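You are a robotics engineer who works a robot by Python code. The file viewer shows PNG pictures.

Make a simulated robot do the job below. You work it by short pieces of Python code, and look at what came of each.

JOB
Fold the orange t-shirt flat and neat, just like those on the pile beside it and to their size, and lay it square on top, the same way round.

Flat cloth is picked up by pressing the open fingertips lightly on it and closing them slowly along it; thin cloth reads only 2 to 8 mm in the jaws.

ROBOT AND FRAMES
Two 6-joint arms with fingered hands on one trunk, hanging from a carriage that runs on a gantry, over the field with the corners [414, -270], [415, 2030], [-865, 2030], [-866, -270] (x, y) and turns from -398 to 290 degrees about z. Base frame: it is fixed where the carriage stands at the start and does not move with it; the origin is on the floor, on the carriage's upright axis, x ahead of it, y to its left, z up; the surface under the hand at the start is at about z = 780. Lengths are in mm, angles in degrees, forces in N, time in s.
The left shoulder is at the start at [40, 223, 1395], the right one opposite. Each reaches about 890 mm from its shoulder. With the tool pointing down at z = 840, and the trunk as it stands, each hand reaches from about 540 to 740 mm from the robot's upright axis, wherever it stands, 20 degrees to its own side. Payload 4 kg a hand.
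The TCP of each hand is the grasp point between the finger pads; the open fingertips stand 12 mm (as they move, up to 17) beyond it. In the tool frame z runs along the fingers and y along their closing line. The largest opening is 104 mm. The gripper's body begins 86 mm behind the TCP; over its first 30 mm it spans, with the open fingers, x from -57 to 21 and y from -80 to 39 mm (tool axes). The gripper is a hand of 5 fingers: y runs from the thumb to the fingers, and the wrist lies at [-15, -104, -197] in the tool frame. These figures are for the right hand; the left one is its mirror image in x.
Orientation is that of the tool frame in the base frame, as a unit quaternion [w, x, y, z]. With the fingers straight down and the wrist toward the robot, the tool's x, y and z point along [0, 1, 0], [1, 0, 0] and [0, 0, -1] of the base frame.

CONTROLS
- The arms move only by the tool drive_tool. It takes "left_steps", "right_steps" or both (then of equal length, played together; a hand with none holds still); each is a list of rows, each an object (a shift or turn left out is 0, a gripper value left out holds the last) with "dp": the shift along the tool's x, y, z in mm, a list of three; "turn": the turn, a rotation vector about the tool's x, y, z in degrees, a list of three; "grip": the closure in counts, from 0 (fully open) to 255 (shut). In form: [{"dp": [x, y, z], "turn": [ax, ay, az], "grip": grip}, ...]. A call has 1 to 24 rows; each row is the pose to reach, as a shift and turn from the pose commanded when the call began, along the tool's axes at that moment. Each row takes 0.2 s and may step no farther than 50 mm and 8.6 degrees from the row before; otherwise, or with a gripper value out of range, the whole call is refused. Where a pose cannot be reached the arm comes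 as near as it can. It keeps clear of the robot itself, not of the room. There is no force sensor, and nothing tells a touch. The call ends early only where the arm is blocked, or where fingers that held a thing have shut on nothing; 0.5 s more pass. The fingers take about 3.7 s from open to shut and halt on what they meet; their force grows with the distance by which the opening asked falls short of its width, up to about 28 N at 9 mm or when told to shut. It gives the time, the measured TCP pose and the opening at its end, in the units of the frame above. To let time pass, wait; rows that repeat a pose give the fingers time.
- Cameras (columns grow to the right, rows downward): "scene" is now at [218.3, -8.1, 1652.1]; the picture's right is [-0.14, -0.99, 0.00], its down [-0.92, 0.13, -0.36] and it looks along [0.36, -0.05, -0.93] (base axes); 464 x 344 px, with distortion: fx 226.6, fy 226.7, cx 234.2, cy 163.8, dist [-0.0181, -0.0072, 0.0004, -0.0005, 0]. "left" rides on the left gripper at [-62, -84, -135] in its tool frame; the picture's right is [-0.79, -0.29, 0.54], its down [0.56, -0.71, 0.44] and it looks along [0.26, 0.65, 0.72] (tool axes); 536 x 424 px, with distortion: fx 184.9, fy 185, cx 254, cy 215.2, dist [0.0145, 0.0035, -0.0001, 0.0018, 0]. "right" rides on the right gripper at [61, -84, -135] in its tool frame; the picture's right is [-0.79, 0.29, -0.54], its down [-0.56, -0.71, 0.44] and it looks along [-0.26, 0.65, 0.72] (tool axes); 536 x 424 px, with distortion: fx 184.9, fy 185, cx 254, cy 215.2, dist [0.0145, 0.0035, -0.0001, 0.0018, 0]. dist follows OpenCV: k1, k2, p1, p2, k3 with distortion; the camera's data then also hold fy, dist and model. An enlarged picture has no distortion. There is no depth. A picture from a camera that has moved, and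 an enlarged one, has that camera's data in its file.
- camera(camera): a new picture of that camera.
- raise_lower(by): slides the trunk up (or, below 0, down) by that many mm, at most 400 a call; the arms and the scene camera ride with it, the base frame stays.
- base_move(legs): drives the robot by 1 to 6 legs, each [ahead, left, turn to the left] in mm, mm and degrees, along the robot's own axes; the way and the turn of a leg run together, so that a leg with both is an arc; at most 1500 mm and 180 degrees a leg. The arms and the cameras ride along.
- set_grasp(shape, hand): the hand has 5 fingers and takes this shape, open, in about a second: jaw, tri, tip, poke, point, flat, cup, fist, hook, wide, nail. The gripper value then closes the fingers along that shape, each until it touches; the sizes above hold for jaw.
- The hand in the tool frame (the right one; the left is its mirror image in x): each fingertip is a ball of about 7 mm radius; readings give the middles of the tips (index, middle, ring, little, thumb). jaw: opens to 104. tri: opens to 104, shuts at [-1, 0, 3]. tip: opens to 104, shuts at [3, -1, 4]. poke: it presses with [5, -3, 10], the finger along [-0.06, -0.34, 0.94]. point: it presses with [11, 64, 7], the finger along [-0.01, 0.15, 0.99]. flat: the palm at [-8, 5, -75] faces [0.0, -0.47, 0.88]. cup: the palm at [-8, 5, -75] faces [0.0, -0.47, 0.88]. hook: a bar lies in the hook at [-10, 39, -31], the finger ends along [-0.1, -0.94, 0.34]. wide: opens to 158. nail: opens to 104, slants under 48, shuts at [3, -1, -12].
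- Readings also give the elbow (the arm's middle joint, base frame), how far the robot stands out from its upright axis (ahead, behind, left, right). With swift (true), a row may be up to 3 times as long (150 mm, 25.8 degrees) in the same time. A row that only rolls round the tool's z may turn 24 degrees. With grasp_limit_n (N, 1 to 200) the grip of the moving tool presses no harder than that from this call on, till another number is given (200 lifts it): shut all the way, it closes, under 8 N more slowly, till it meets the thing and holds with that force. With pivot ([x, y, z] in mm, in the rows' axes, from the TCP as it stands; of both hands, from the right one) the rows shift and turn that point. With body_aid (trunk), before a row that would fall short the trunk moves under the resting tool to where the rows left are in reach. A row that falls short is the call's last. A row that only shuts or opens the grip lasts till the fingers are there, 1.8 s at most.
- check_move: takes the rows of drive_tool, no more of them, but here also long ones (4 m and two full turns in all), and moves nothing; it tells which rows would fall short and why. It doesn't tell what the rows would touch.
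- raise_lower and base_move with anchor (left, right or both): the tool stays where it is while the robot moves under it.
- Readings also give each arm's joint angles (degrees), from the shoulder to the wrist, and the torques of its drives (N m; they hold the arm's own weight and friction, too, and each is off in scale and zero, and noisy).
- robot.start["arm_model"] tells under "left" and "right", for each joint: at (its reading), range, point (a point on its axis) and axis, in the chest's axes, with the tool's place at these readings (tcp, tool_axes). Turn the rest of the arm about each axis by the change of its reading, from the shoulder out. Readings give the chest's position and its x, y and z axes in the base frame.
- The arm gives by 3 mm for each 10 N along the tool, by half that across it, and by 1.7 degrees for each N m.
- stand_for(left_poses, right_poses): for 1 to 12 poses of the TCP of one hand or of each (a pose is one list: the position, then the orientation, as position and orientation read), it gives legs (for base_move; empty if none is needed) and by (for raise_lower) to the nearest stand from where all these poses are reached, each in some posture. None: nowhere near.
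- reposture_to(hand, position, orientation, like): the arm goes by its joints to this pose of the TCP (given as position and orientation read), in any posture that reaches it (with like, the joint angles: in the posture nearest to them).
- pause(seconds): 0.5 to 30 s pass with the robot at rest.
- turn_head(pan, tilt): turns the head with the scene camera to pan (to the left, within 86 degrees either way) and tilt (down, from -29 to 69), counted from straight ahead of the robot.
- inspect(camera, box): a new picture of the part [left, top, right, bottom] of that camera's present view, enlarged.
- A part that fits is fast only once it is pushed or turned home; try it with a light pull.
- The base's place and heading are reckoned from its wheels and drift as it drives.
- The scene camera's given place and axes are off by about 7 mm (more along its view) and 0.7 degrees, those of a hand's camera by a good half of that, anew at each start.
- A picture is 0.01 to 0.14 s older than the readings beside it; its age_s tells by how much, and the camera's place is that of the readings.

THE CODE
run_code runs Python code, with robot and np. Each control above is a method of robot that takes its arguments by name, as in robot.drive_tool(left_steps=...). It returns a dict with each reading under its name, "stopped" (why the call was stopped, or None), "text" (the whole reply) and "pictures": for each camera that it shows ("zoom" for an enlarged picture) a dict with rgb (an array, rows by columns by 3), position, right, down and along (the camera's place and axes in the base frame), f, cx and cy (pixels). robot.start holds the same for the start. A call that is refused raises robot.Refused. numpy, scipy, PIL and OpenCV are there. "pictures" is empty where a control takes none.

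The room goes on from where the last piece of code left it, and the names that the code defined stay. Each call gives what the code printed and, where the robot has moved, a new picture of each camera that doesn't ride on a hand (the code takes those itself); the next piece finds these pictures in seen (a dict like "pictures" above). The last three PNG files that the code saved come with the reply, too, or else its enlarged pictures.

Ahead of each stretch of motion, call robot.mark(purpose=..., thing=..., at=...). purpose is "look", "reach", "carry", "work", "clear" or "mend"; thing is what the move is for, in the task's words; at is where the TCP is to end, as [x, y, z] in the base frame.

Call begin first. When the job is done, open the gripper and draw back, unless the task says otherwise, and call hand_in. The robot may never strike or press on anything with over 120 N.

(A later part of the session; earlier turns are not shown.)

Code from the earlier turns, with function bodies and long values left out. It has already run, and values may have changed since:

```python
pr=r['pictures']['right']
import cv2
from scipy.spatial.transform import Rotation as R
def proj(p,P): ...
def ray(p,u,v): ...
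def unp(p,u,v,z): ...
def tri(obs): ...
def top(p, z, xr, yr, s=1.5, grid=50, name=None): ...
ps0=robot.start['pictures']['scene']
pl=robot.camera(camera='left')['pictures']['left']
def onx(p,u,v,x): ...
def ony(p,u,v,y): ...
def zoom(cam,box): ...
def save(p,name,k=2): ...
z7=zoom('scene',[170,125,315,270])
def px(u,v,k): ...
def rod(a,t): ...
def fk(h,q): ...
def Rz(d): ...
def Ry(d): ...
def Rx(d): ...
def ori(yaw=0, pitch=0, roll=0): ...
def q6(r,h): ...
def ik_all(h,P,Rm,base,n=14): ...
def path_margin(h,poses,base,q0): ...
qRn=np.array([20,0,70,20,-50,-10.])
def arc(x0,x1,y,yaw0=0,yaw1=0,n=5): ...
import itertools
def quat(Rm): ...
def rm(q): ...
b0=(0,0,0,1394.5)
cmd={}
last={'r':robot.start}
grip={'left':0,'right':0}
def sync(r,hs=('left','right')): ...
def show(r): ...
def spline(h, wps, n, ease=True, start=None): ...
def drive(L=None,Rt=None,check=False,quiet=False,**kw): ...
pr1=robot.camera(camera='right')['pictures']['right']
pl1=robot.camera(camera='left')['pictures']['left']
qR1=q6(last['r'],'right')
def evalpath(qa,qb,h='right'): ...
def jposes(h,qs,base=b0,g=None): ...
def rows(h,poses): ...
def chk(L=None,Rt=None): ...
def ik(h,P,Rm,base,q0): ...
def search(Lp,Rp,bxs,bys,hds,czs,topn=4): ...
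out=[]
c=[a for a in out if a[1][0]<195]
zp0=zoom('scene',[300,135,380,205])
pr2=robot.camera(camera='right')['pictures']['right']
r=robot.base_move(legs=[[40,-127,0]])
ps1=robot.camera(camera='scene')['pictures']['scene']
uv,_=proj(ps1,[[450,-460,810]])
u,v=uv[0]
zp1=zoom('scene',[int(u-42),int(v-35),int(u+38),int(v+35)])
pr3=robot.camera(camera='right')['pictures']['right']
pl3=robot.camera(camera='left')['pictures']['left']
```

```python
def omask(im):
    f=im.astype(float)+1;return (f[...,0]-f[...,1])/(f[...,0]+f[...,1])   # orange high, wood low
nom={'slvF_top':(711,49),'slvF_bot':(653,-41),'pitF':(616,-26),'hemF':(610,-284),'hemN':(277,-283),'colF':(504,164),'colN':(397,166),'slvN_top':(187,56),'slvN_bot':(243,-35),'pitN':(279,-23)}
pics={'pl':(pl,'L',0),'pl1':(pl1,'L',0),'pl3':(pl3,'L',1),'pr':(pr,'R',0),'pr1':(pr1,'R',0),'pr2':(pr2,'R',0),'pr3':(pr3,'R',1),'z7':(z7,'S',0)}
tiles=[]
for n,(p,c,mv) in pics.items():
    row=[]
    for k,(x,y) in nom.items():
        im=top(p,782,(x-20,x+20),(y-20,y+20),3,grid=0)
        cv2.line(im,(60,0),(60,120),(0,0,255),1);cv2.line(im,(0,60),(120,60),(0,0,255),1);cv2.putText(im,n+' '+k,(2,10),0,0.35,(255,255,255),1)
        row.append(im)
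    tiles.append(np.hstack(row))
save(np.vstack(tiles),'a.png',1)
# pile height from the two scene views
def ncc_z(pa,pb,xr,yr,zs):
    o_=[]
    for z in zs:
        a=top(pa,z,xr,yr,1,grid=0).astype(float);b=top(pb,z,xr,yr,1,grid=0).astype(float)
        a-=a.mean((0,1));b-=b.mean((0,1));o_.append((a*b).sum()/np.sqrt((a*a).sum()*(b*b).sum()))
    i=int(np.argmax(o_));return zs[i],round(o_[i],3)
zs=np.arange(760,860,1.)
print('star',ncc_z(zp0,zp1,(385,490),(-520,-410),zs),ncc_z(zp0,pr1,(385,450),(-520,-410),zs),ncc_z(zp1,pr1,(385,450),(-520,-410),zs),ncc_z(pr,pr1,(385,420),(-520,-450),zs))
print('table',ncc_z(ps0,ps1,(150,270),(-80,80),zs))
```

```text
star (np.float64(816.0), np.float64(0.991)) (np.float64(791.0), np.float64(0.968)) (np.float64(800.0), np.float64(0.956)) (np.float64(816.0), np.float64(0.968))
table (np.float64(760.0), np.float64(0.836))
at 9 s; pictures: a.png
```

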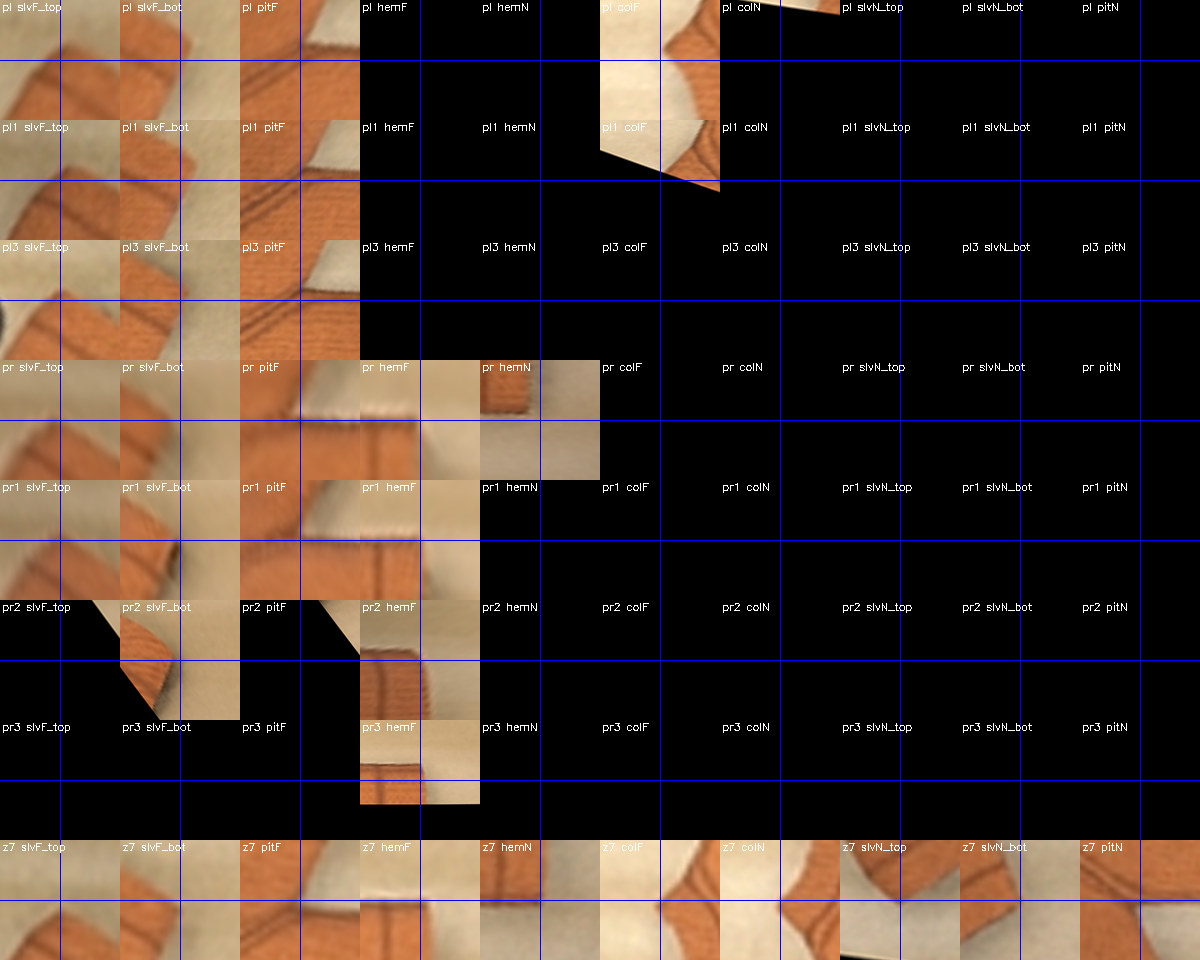

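```python
def bluerect(p,z):
    xr=(300,620);yr=(-620,-320);s=3
    im=top(p,z,xr,yr,s,grid=0).astype(int)
    m=((im[...,2]-im[...,0])>25)&(im[...,2]>im[...,1]+8)
    m=cv2.morphologyEx(m.astype('u1'),cv2.MORPH_OPEN,np.ones((5,5),'u1'))
    c=max(cv2.findContours(m,cv2.RETR_EXTERNAL,cv2.CHAIN_APPROX_NONE)[0],key=cv2.contourArea)[:,0]
    P=np.c_[xr[1]-c[:,1]/s,yr[1]-c[:,0]/s].astype('f4')
    return cv2.minAreaRect(P),P
rc,PB=bluerect(zp0,813);print(rc,cv2.boxPoints(rc))
rc1,_=bluerect(zp1,813);print(rc1)
top(zp0,813,(300,600),(-600,-320),3,name='a.png');
```

```text
((455.3262939453125, -465.0981140136719), (221.20460510253906, 179.1693572998047), 11.13101577758789) [[ 329.5 -398.6]
 [ 364.1 -574.3]
 [ 581.1 -531.6]
 [ 546.6 -355.8]]
((455.81268310546875, -464.19329833984375), (221.12820434570312, 179.38816833496094), 11.086434364318848)
at 9 s; pictures: a.png
```

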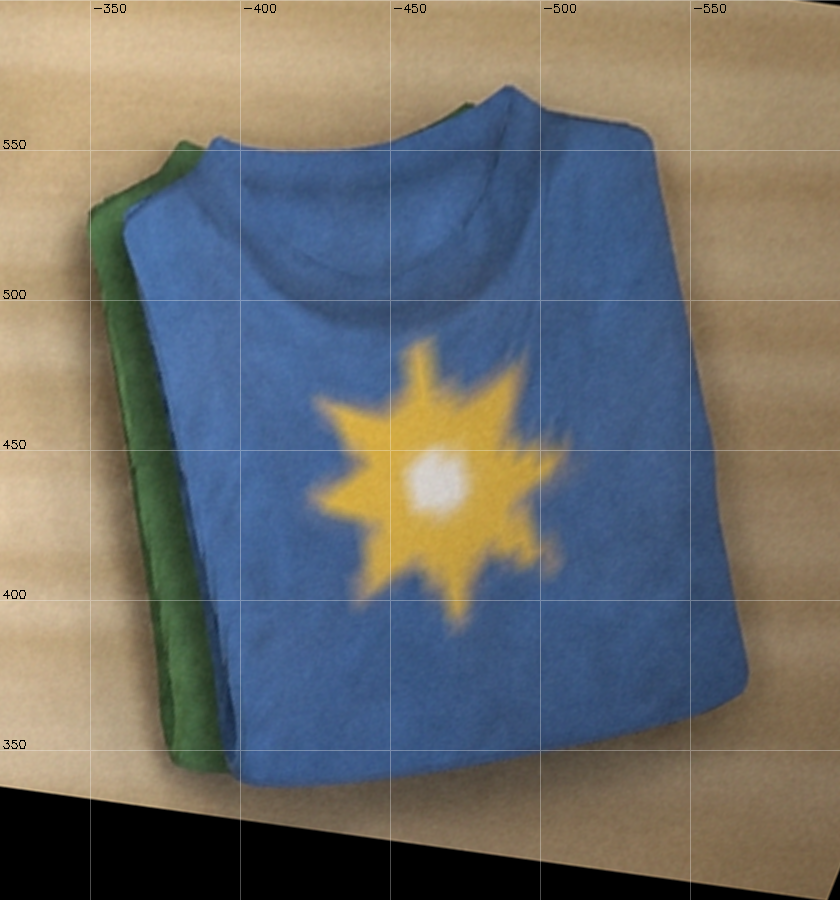

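```python
def curbase():
    r=last['r'];c=r['chest position'];a=r['chest axes'][0];return (c[0],c[1],float(np.degrees(np.arctan2(a[1],a[0]))),c[2])
def foldpath(P0,P1,H,o0,o1,n,g=None):
    out=[];P0=np.array(P0,float);P1=np.array(P1,float)
    for i in range(1,n+1):
        u=i/n;s=0.3*u+0.7*(1-np.cos(np.pi*u))/2
        P=P0+(P1-P0)*s;P[2]+=H*np.sin(np.pi*s)**0.9
        out.append((P,ori(*(np.array(o0)+(np.array(o1)-np.array(o0))*min(1,s*1.25))),g))
    return out
def marg(h,poses,base=None,q0=None):
    m,el,q=path_margin(h,[(p[0],p[1]) for p in poses],base or curbase(),q6(last['r'],h) if q0 is None else q0);return m.round(1)
print(curbase())
print(marg('left',foldpath((678,52,790),(399,56,800),80,(-10,0,0),(-20,10,-12),16)))
print(marg('right',foldpath((581,-269,790),(482,-269,800),32,(12,0,0),(12,10,14),16),q0=qRn))
print(marg('right',[((593,-266,790),ori(12)),((581,-269,790),ori(12)),((581,-269,790),ori(15)),((581,-269,790),ori(12,0,5))],q0=qRn))
```

```text
(38.8, -125.7, 0.1260505115675516, 1394.9)
[ 8.4  6.5  4.6  4.3  4.5  4.8  5.3  6.1  7.2  8.6 10.  11.  11.2 11.3 11.5 11.6]
[-0.9 -0.8 -0.8 -0.7 -0.5 -0.2  0.2  0.7  1.3  2.   2.8  3.3  3.3  3.3  3.4  3.4]
[-0.8 -0.9 -0.3  1.2]
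at 9 s; pictures: none, as the robot has not moved
```

```python
robot.mark(purpose='reach',thing='orange t-shirt, far sleeve tip and far hem corner',at=[690,50,808])
Lp=spline('left',[((690,50,808),ori(-10),180)],10)
Rp=spline('right',[((610,-285,850),ori(8,10,4),150),((594,-267,808),ori(16,0,5),180)],10)
print(marg('right',Rp));d,t=chk(Lp,Rp);print(d)
if not d:
    r=drive(Lp,Rp)
    def hands(name='a.png',box=None,k=1.3):
        a=zoom('left',[190,140,370,320]);b=zoom('right',[140,140,320,320])
        save(np.hstack([a['rgb'],b['rgb']]),name,k);return a,b
    a,b=hands()
    pl4=robot.camera(camera='left')['pictures']['left'];pr4=robot.camera(camera='right')['pictures']['right']
    save(np.hstack([top(pl4,782,(640,760),(-50,110),4,grid=10),top(pr4,782,(540,660),(-340,-180),4,grid=10)]),'b.png',1)
```

```text
[ 1.6 -0.3 -1.1 -0.9 -0.1  0.9  1.3  1.5  1.6  1.7]
{'right hand would fall short': "row 2, 3, 4, 5, 6, 7, 8, 9, 10 (row 2: the arm would meet the robot's body; short by 6.0 mm and 2.0 degrees; another posture of the arm reaches the last pose; with body_aid the robot looks for a place from which the rows are in reach)"}
at 9 s; pictures: scene
```

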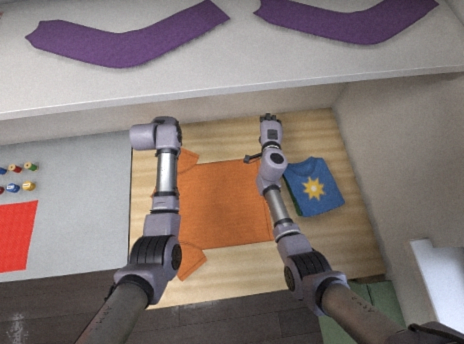

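```python
Rp=spline('right',[((625,-305,855),ori(6,12,4),150),((594,-267,808),ori(17,0,6),180)],10)
print(marg('right',Rp));d,t=chk(Lp,Rp);print(d)
def hands(name='a.png',k=1.3):
    a=zoom('left',[190,160,370,340]);b=zoom('right',[140,160,320,340])
    save(np.hstack([a['rgb'],b['rgb']]),name,k);return a,b
if not d:
    r=drive(Lp,Rp)
    a,b=hands()
    pl4=robot.camera(camera='left')['pictures']['left'];pr4=robot.camera(camera='right')['pictures']['right']
    save(np.hstack([top(a,782,(640,760),(-50,110),4,grid=10),top(b,782,(540,660),(-340,-180),4,grid=10)]),'b.png',1)
```

```text
[1.7 0.1 0.  1.1 2.8 3.8 3.7 3.2 2.7 2.4]
{'right hand would fall short': "row 2, 3, 4, 5, 6, 7, 8, 9, 10 (row 2: the arm would meet the robot's body; short by 4.0 mm and 1.0 degrees; another posture of the arm reaches the last pose; with body_aid the robot looks for a place from which the rows are in reach)"}
at 9 s; pictures: scene
```

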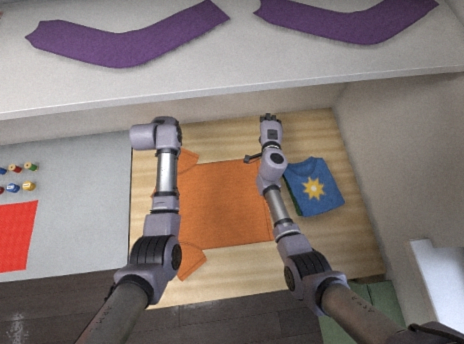

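```python
def jpath(h,P,Rm,n,g=None,qseed=None,bump=None):
    b=curbase();qa=ik(h,cmd[h][0],cmd[h][1],b,q6(last['r'],h))[0];qb,e,m,_=ik(h,P,Rm,b,qa if qseed is None else qseed)
    assert e<1,e
    u=np.arange(1,n+1)/n;u=0.35*u+0.65*(1-np.cos(np.pi*u))/2
    qs=[qa+(qb-qa)*s+(0 if bump is None else np.array(bump)*np.sin(np.pi*s)) for s in u]
    ps=jposes(h,qs,b);g1=grip[h] if g is None else g
    ps=[(p,r_,grip[h]+(g1-grip[h])*s) for (p,r_,_),s in zip(ps,u)];ps[-1]=(np.array(P,float),Rm,g1)
    return ps
Rp=jpath('right',(594,-267,808),ori(17,0,6),10,180,qRn,bump=[0,1.5,0,0,0,0])
print(np.array([p[0] for p in Rp]),marg('right',Rp));d,t=chk(Lp,Rp);print(d)
if not d and min(p[0][2] for p in Rp)>805:
    r=drive(Lp,Rp)
    a,b=hands()
    pl4=robot.camera(camera='left')['pictures']['left'];pr4=robot.camera(camera='right')['pictures']['right']
    save(np.hstack([top(a,782,(640,760),(-50,110),4,grid=10),top(b,782,(540,660),(-340,-180),4,grid=10)]),'b.png',1)
```

```text
[[ 677.6 -317.4  879.1]
 [ 673.8 -336.   875.6]
 [ 666.3 -355.3  867.9]
 [ 655.  -368.5  855.3]
 [ 641.1 -369.8  839.6]
 [ 627.  -357.2  824.4]
 [ 614.5 -334.   813.3]
 [ 604.8 -307.   807.9]
 [ 598.  -283.1  807. ]
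 [ 594.  -267.   808. ]] [3.2 3.6 3.9 4.2 4.2 4.  3.6 3.1 2.6 2.4]
{}
t 11.6 stopped None base [37.5, -129.0, 0.3] chest [38.9, -126.0, 1394.9]
left [690.1, 50.0, 808.6] dev [0.1 0.  0.6] gap 31.7 q [35.9, -7.3, 0.0, 35.4, -2.3, -34.8, -6.2] 
   tq [20.0, -2.56, -3.33, 6.88, -0.84, 0.58, 0.2] tips [[-6.5, 21.7, 3.9], [9.7, 23.4, 4.4], [28.1, 22.4, -0.2], [47.8, 23.6, -12.6], [-0.4, -23.0, 3.2]]
right [593.9, -267.1, 808.0] dev [-0.1 -0.1  0. ] gap 30.8 q [15.1, -9.1, 0.0, 70.0, 8.1, -51.1, -18.4] 
   tq [13.11, -2.08, -0.25, 8.43, -0.61, 0.8, -0.03] tips [[7.9, 22.3, 4.6], [-10.4, 21.7, 3.8], [-28.2, 21.8, 0.1], [-47.8, 23.6, -11.6], [0.2, -22.9, 2.5]]
at 12 s; pictures: scene, a.png, b.png
```

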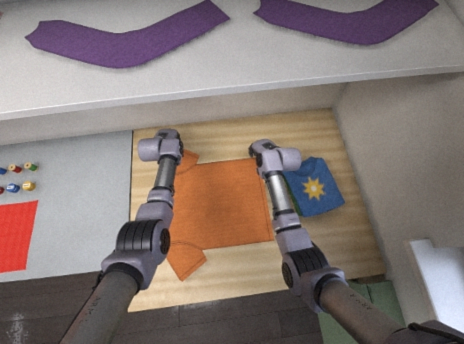

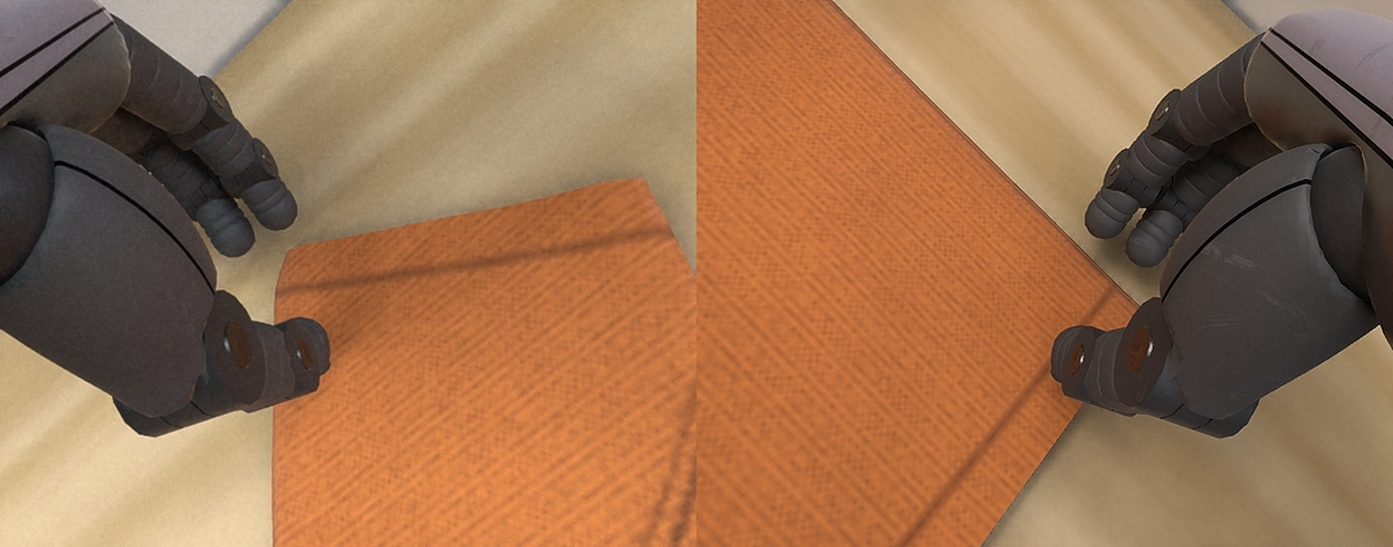

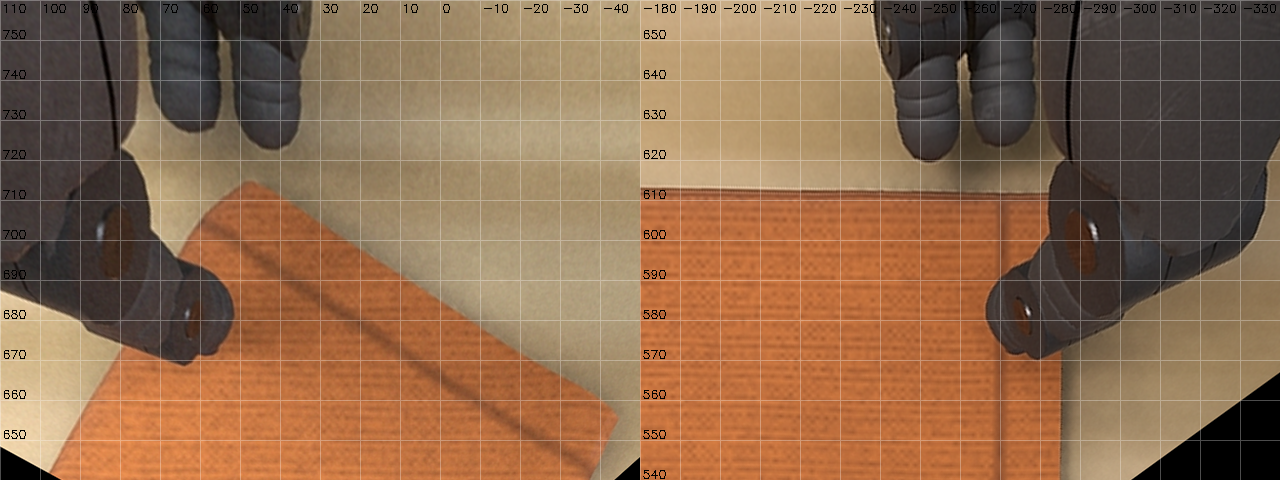

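```python
robot.mark(purpose='reach',thing='orange t-shirt, far sleeve tip and far hem corner',at=[690,50,790])
Lp=spline('left',[((690,49,790),ori(-10),None)],4);Rp=spline('right',[((593,-267,790),ori(17,0,6),None)],4)
r=drive(Lp,Rp);a,b=hands()
```

```text
t 12.9 stopped None base [37.5, -129.0, 0.3] chest [39.0, -126.0, 1395.1]
left [691.3, 48.9, 792.2] dev [ 1.3 -0.1  2.2] gap 32.3 q [40.3, -7.1, 0.0, 23.6, -2.5, -27.5, -5.3] 
   tq [18.56, -2.53, -2.94, 5.31, -0.74, 0.28, 0.19] tips [[-6.5, 21.7, 3.9], [9.7, 23.4, 4.4], [28.1, 22.4, -0.2], [47.8, 23.6, -12.6], [0.0, -23.9, 2.7]]
right [594.8, -266.9, 792.1] dev [1.8 0.1 2.1] gap 32.1 q [16.0, -8.8, 0.0, 65.9, 8.7, -47.8, -18.8] 
   tq [11.42, -2.13, -0.26, 7.1, -0.73, 0.54, 0.0] tips [[7.9, 22.3, 4.6], [-10.4, 21.7, 3.8], [-28.2, 21.8, 0.1], [-47.8, 23.6, -11.6], [-0.1, -23.9, 2.6]]
at 13 s; pictures: scene, a.png
```

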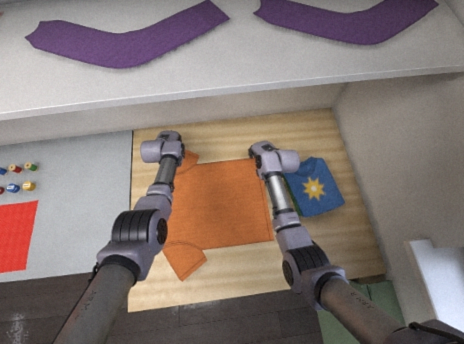

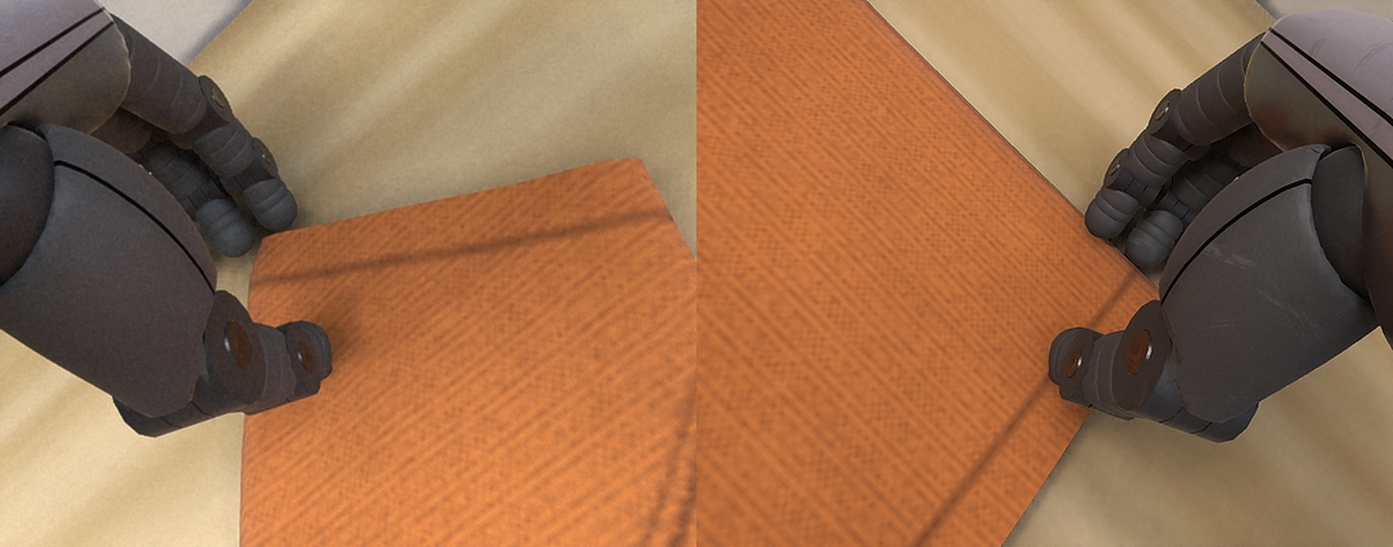

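```python
def pinch(h,shift,n=8,z=None,hold=2,g1=255):
    P,Rm=cmd[h];u=Rm[:,1].copy();u[2]=0;u/=np.linalg.norm(u);g0=grip[h];out=[]
    for i in range(1,n+1):
        Q=P+u*shift*i/n
        if z is not None:Q[2]=z
        out.append((Q,Rm,g0+(g1-g0)*i/n))
    return out+[out[-1]]*hold
robot.mark(purpose='reach',thing='orange t-shirt, pinch far edge',at=[678,51,791])
r=drive(pinch('left',-12,z=791),pinch('right',-12,z=791));a,b=hands()
```

```text
t 16.1 stopped None base [37.5, -129.0, 0.3] chest [39.3, -126.1, 1395.0]
left [679.2, 50.9, 792.2] dev [ 1.  -0.2  1.2] gap 2.4 q [34.4, -7.2, 0.0, 34.6, -2.1, -32.4, -6.5] 
   tq [16.18, -0.89, -3.01, 5.58, -0.83, -0.04, 0.12] tips [[-6.2, 7.3, 4.8], [9.4, 10.8, 4.6], [25.9, 4.6, -0.8], [43.4, 6.3, -11.8], [-0.1, 4.0, -2.3]]
right [582.9, -270.4, 792.2] dev [1.4 0.1 1.2] gap 2.4 q [13.5, -8.7, 0.0, 69.4, 9.0, -48.8, -19.2] 
   tq [10.55, -1.72, -0.18, 7.07, -0.78, 0.26, -0.01] tips [[5.6, 11.0, 3.8], [-9.2, 9.5, 4.0], [-25.9, 2.5, -0.3], [-44.8, 4.0, -12.2], [1.1, -3.9, 1.6]]
at 16 s; pictures: scene, a.png
```

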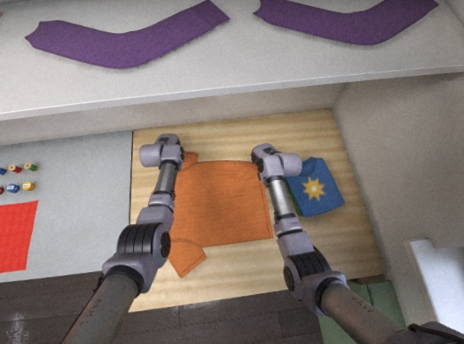

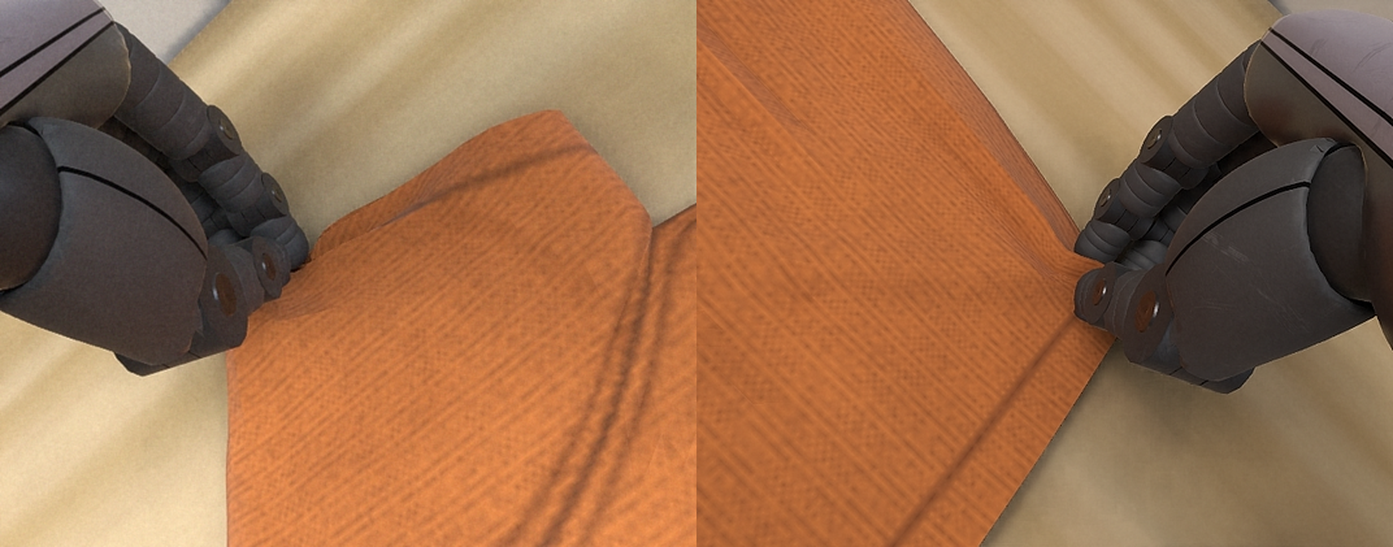

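```python
def scene_top(name='c.png',xr=(150,750),yr=(-340,220),z=783,s=1.8):
    p=robot.camera(camera='scene')['pictures']['scene']
    uv,_=proj(p,[[x,y,z] for x in xr for y in yr]);lo=np.clip(uv.min(0),0,[464,344]);hi=np.clip(uv.max(0),0,[464,344])
    zz=zoom('scene',[int(lo[0]),int(lo[1]),int(hi[0]),int(hi[1])]);top(zz,z,xr,yr,s,name=name);return zz
s0=scene_top('b.png')
FL=foldpath(cmd['left'][0],(402,56,800),80,(-10,0,0),(-15,10,-6),20)
FR=foldpath(cmd['right'][0],(480,-270,800),34,(17,0,6),(10,10,14),20)
print(marg('left',FL),marg('right',FR));d,t=chk(FL,FR);print(d)
if not d:
    robot.mark(purpose='work',thing='orange t-shirt, fold the far side in',at=[402,56,800])
    r=drive(FL[:10],FR[:10]);a,b=hands();s1=scene_top()
```

```text
[8.5 6.9 5.2 3.7 3.5 3.2 3.  2.8 2.7 2.8 2.9 3.3 3.7 4.3 4.7 4.9 5.1 5.2 5.4 5.6] [2.8 2.7 2.6 2.6 2.5 2.4 2.3 2.2 2.2 2.1 2.2 2.2 2.3 2.4 2.5 2.5 2.5 2.6 2.6 2.7]
{}
t 19.0 stopped None base [37.5, -129.0, 0.3] chest [38.9, -126.0, 1394.9]
left [539.6, 53.9, 875.3] dev [-0.5  0.4 -0.2] gap 0.9 q [0.8, -8.9, 0.0, 98.4, 5.6, -58.3, -16.1] 
   tq [11.45, -2.41, -2.86, 7.36, -0.64, 0.61, 0.2] tips [[-6.2, 7.3, 4.8], [9.4, 10.8, 4.6], [25.6, 1.1, -0.3], [44.0, 3.0, -12.0], [-0.1, 4.0, -2.3]]
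right [531.1, -270.4, 829.4] dev [ 0.3 -0.1 -0.1] gap 0.4 q [0.1, -9.4, 0.0, 90.9, 11.9, -51.3, -15.7] 
   tq [9.38, -1.36, -0.23, 8.27, -0.58, 0.76, -0.01] tips [[5.9, 9.4, 4.6], [-9.8, 8.9, 5.0], [-25.4, 1.6, 0.2], [-44.2, 3.1, -11.5], [0.8, -5.1, 2.5]]
at 19 s; pictures: scene, b.png, a.png, c.png
```

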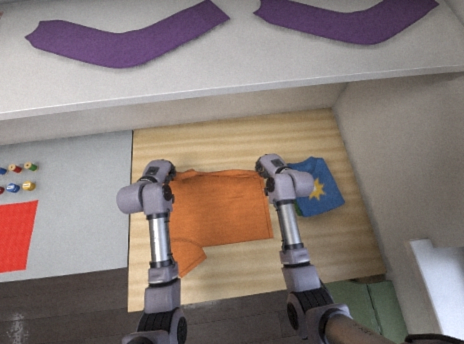

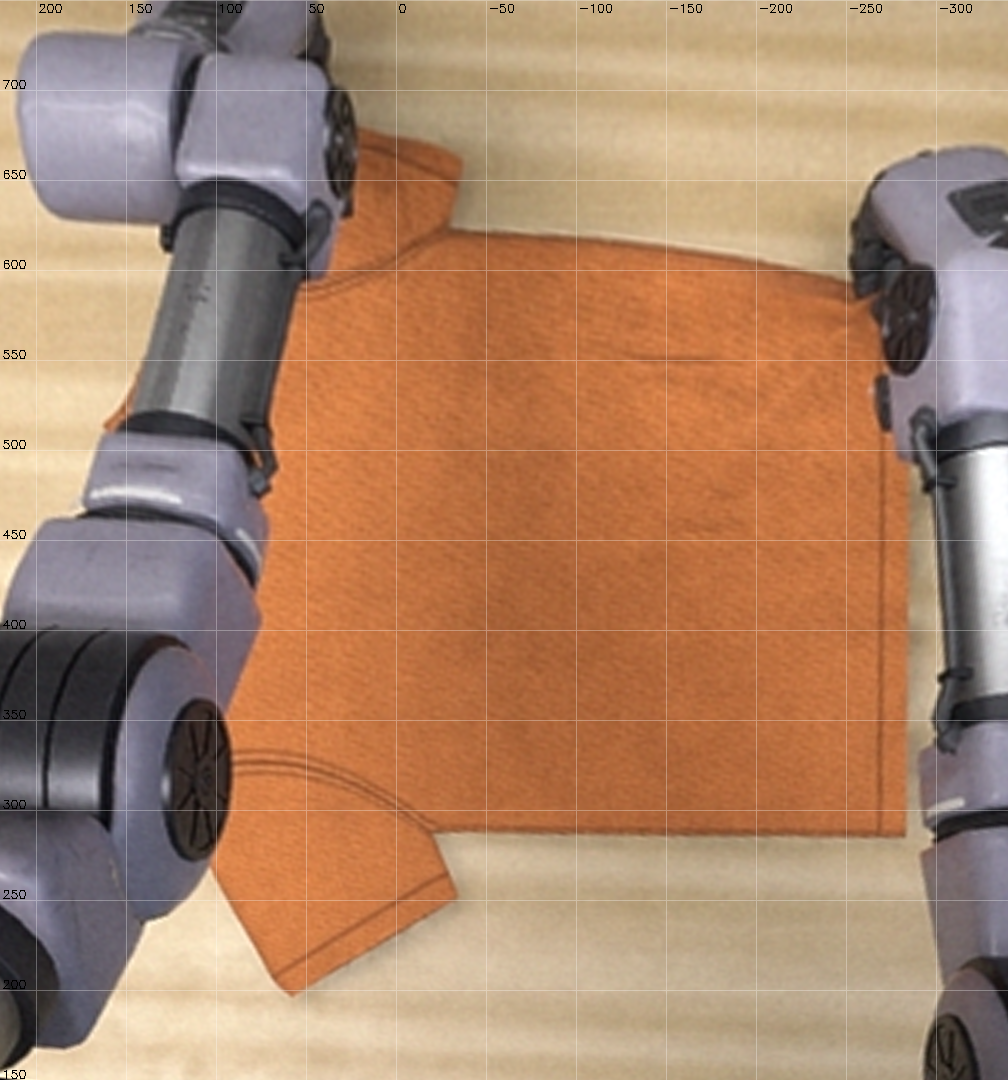

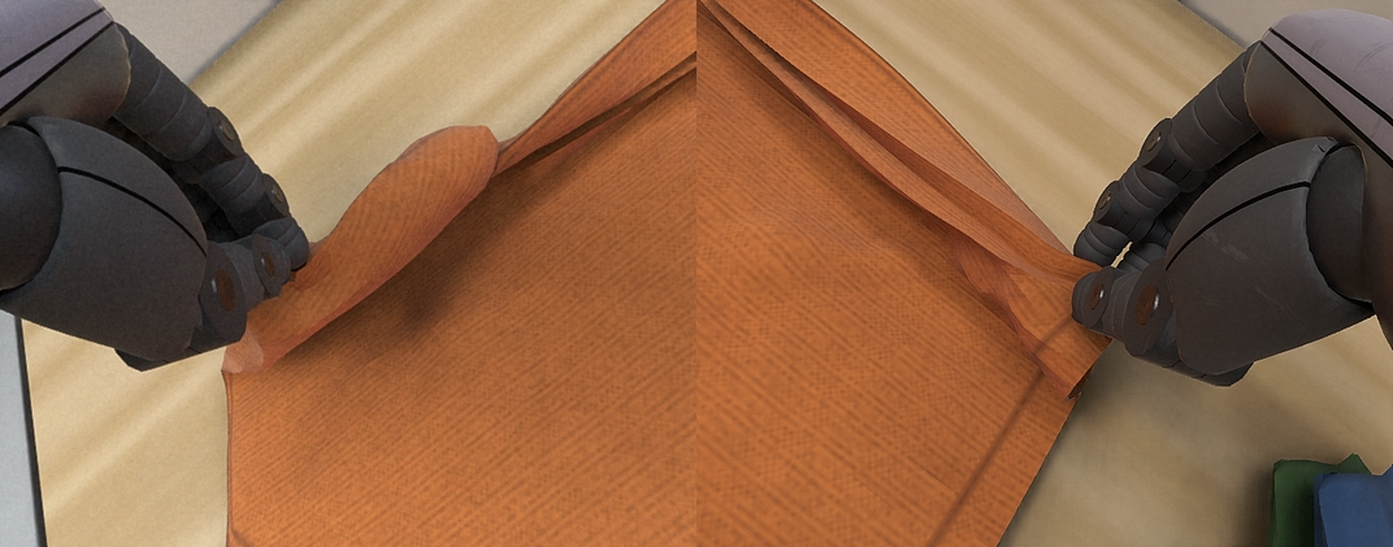

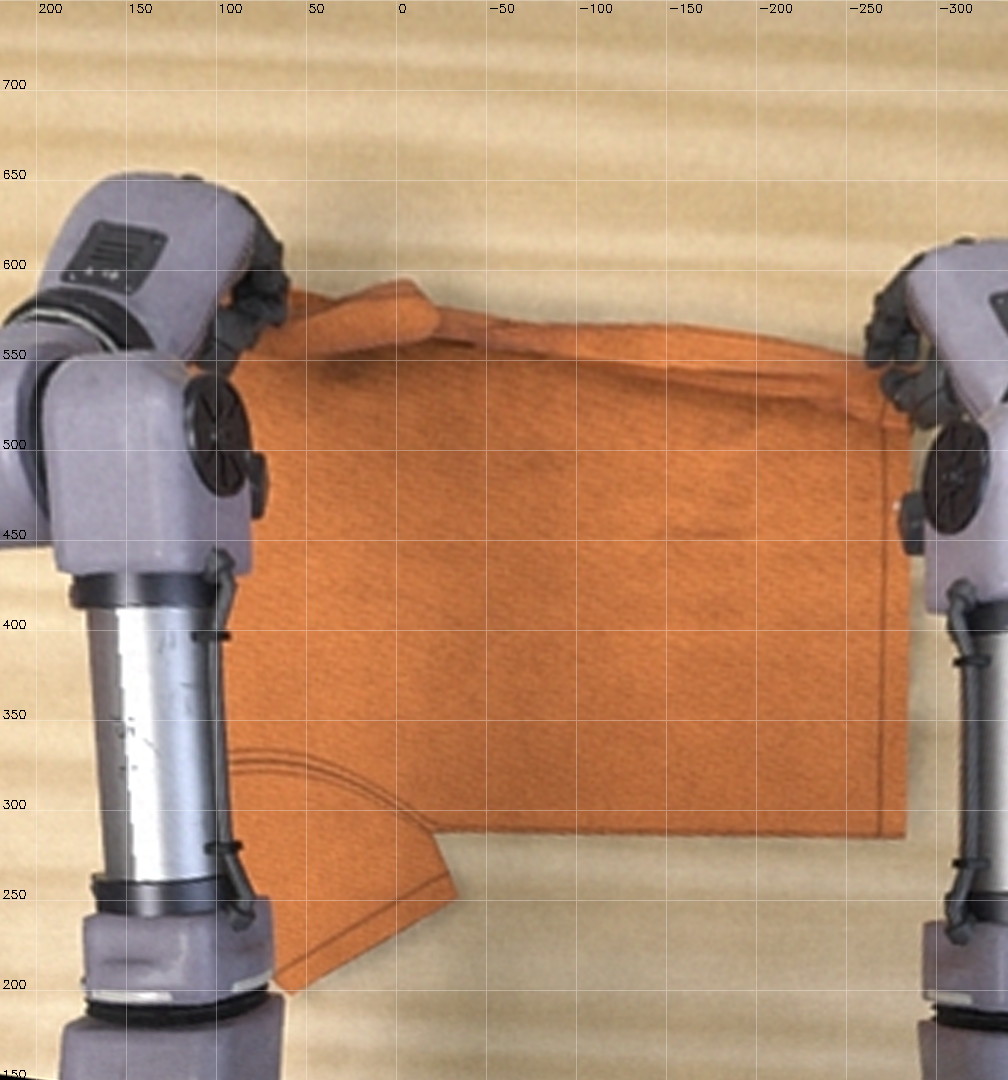

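```python
a=zoom('left',[250,100,536,330]);b=zoom('right',[0,90,280,330]);save(a,'a.png');save(b,'b.png')
c=zoom('scene',[160,155,280,200]);save(c,'c.png',3)
def edge_x(p,y,xr,z=782):
    im=top(p,z,xr,(y-6,y+6),4,grid=0);m=omask(im).mean(1);X=xr[1]-np.arange(len(m))/4
    g=np.abs(np.gradient(cv2.GaussianBlur(m.reshape(-1,1),(1,9),2).ravel()));return round(X[np.argmax(g)],1)
for p in (z7,ps0,ps1,s0,s1): print([edge_x(p,y,(255,310)) for y in (-60,-150,-230)])
```

```text
[np.float64(278.0), np.float64(276.8), np.float64(275.8)]
[np.float64(280.0), np.float64(278.2), np.float64(277.5)]
[np.float64(280.2), np.float64(278.2), np.float64(278.0)]
[np.float64(288.0), np.float64(286.5), np.float64(286.0)]
[np.float64(287.8), np.float64(286.5), np.float64(285.2)]
at 19 s; pictures: a.png, b.png, c.png
```

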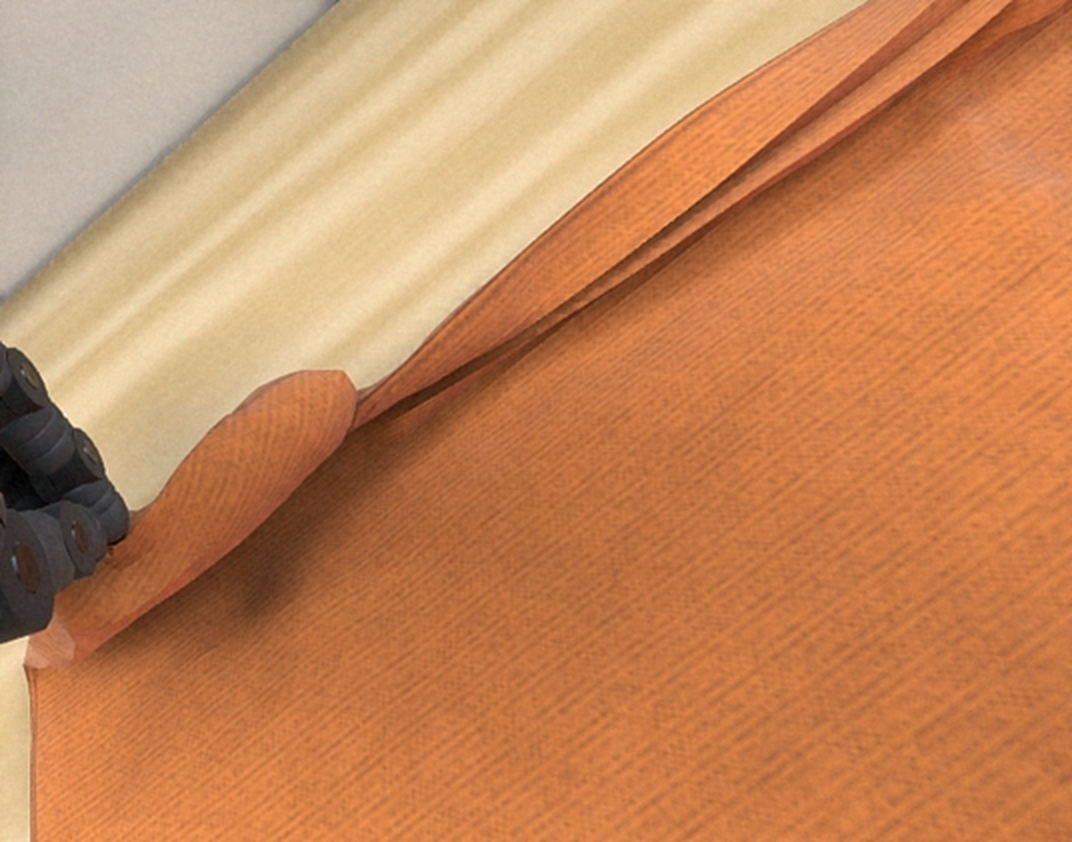

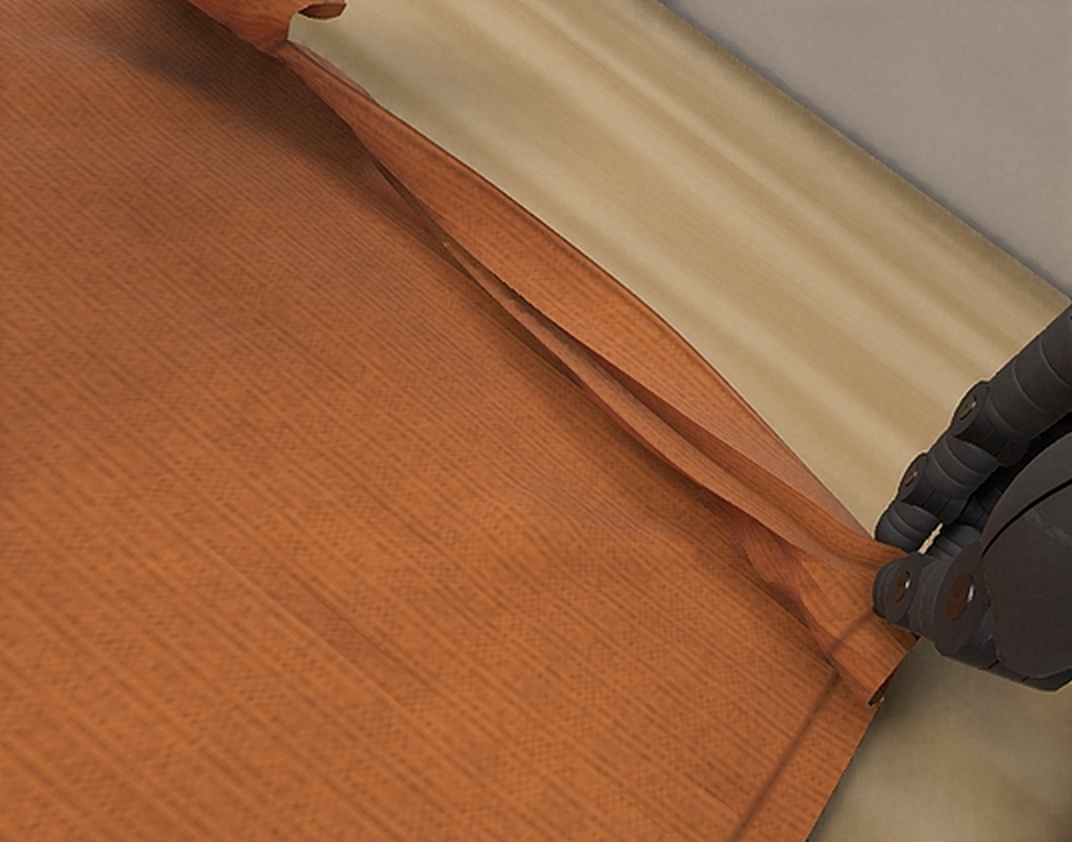

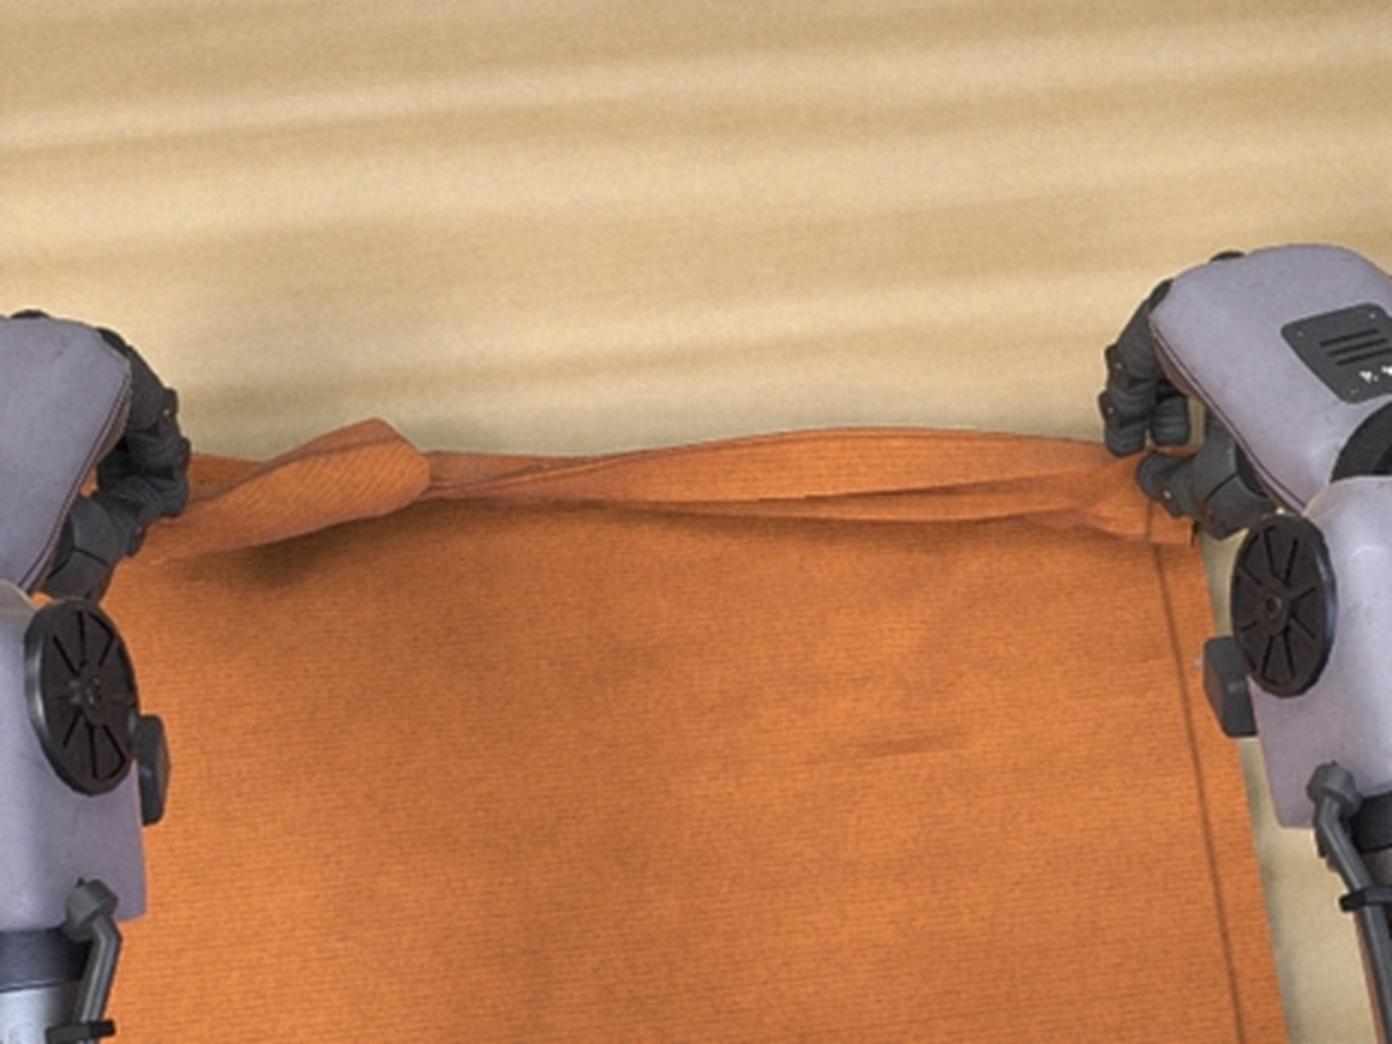

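```python
Lp=spline('left',[((528,58,928),ori(-13,6,-4),None)],6);Rp=spline('right',[((528,-274,860),ori(13,6,11),None)],6)
print(marg('left',Lp),marg('right',Rp))
r=drive(Lp,Rp)
a=zoom('left',[250,100,536,330]);b=zoom('right',[0,90,280,330]);save(np.hstack([a['rgb'],b['rgb']]),'a.png',1.4);s1=scene_top()
```

```text
[2.7 2.5 2.3 2.2 2.  1.9] [2.1 2.1 2.  2.  2.  1.9]
t 21.1 stopped None base [37.5, -129.0, 0.3] chest [38.8, -126.0, 1394.9]
left [527.5, 57.7, 927.0] dev [-0.5 -0.3 -1. ] gap 0.9 q [-0.1, -9.6, 0.0, 108.9, 5.0, -67.9, -15.2] 
   tq [10.93, -2.57, -2.97, 7.35, -0.58, 0.59, 0.2] tips [[-6.2, 7.3, 4.8], [9.4, 10.8, 4.6], [25.6, 1.1, -0.3], [44.0, 3.0, -12.0], [-0.1, 4.0, -2.3]]
right [527.9, -274.2, 860.0] dev [-0.1 -0.2  0. ] gap 0.4 q [-0.7, -9.6, 0.0, 97.3, 11.3, -57.1, -15.1] 
   tq [8.46, -2.07, -0.15, 8.61, -0.66, 0.7, -0.02] tips [[5.9, 9.4, 4.6], [-9.8, 8.9, 5.0], [-25.4, 1.6, 0.2], [-44.2, 3.1, -11.5], [0.8, -5.1, 2.5]]
at 21 s; pictures: scene, a.png, c.png
```

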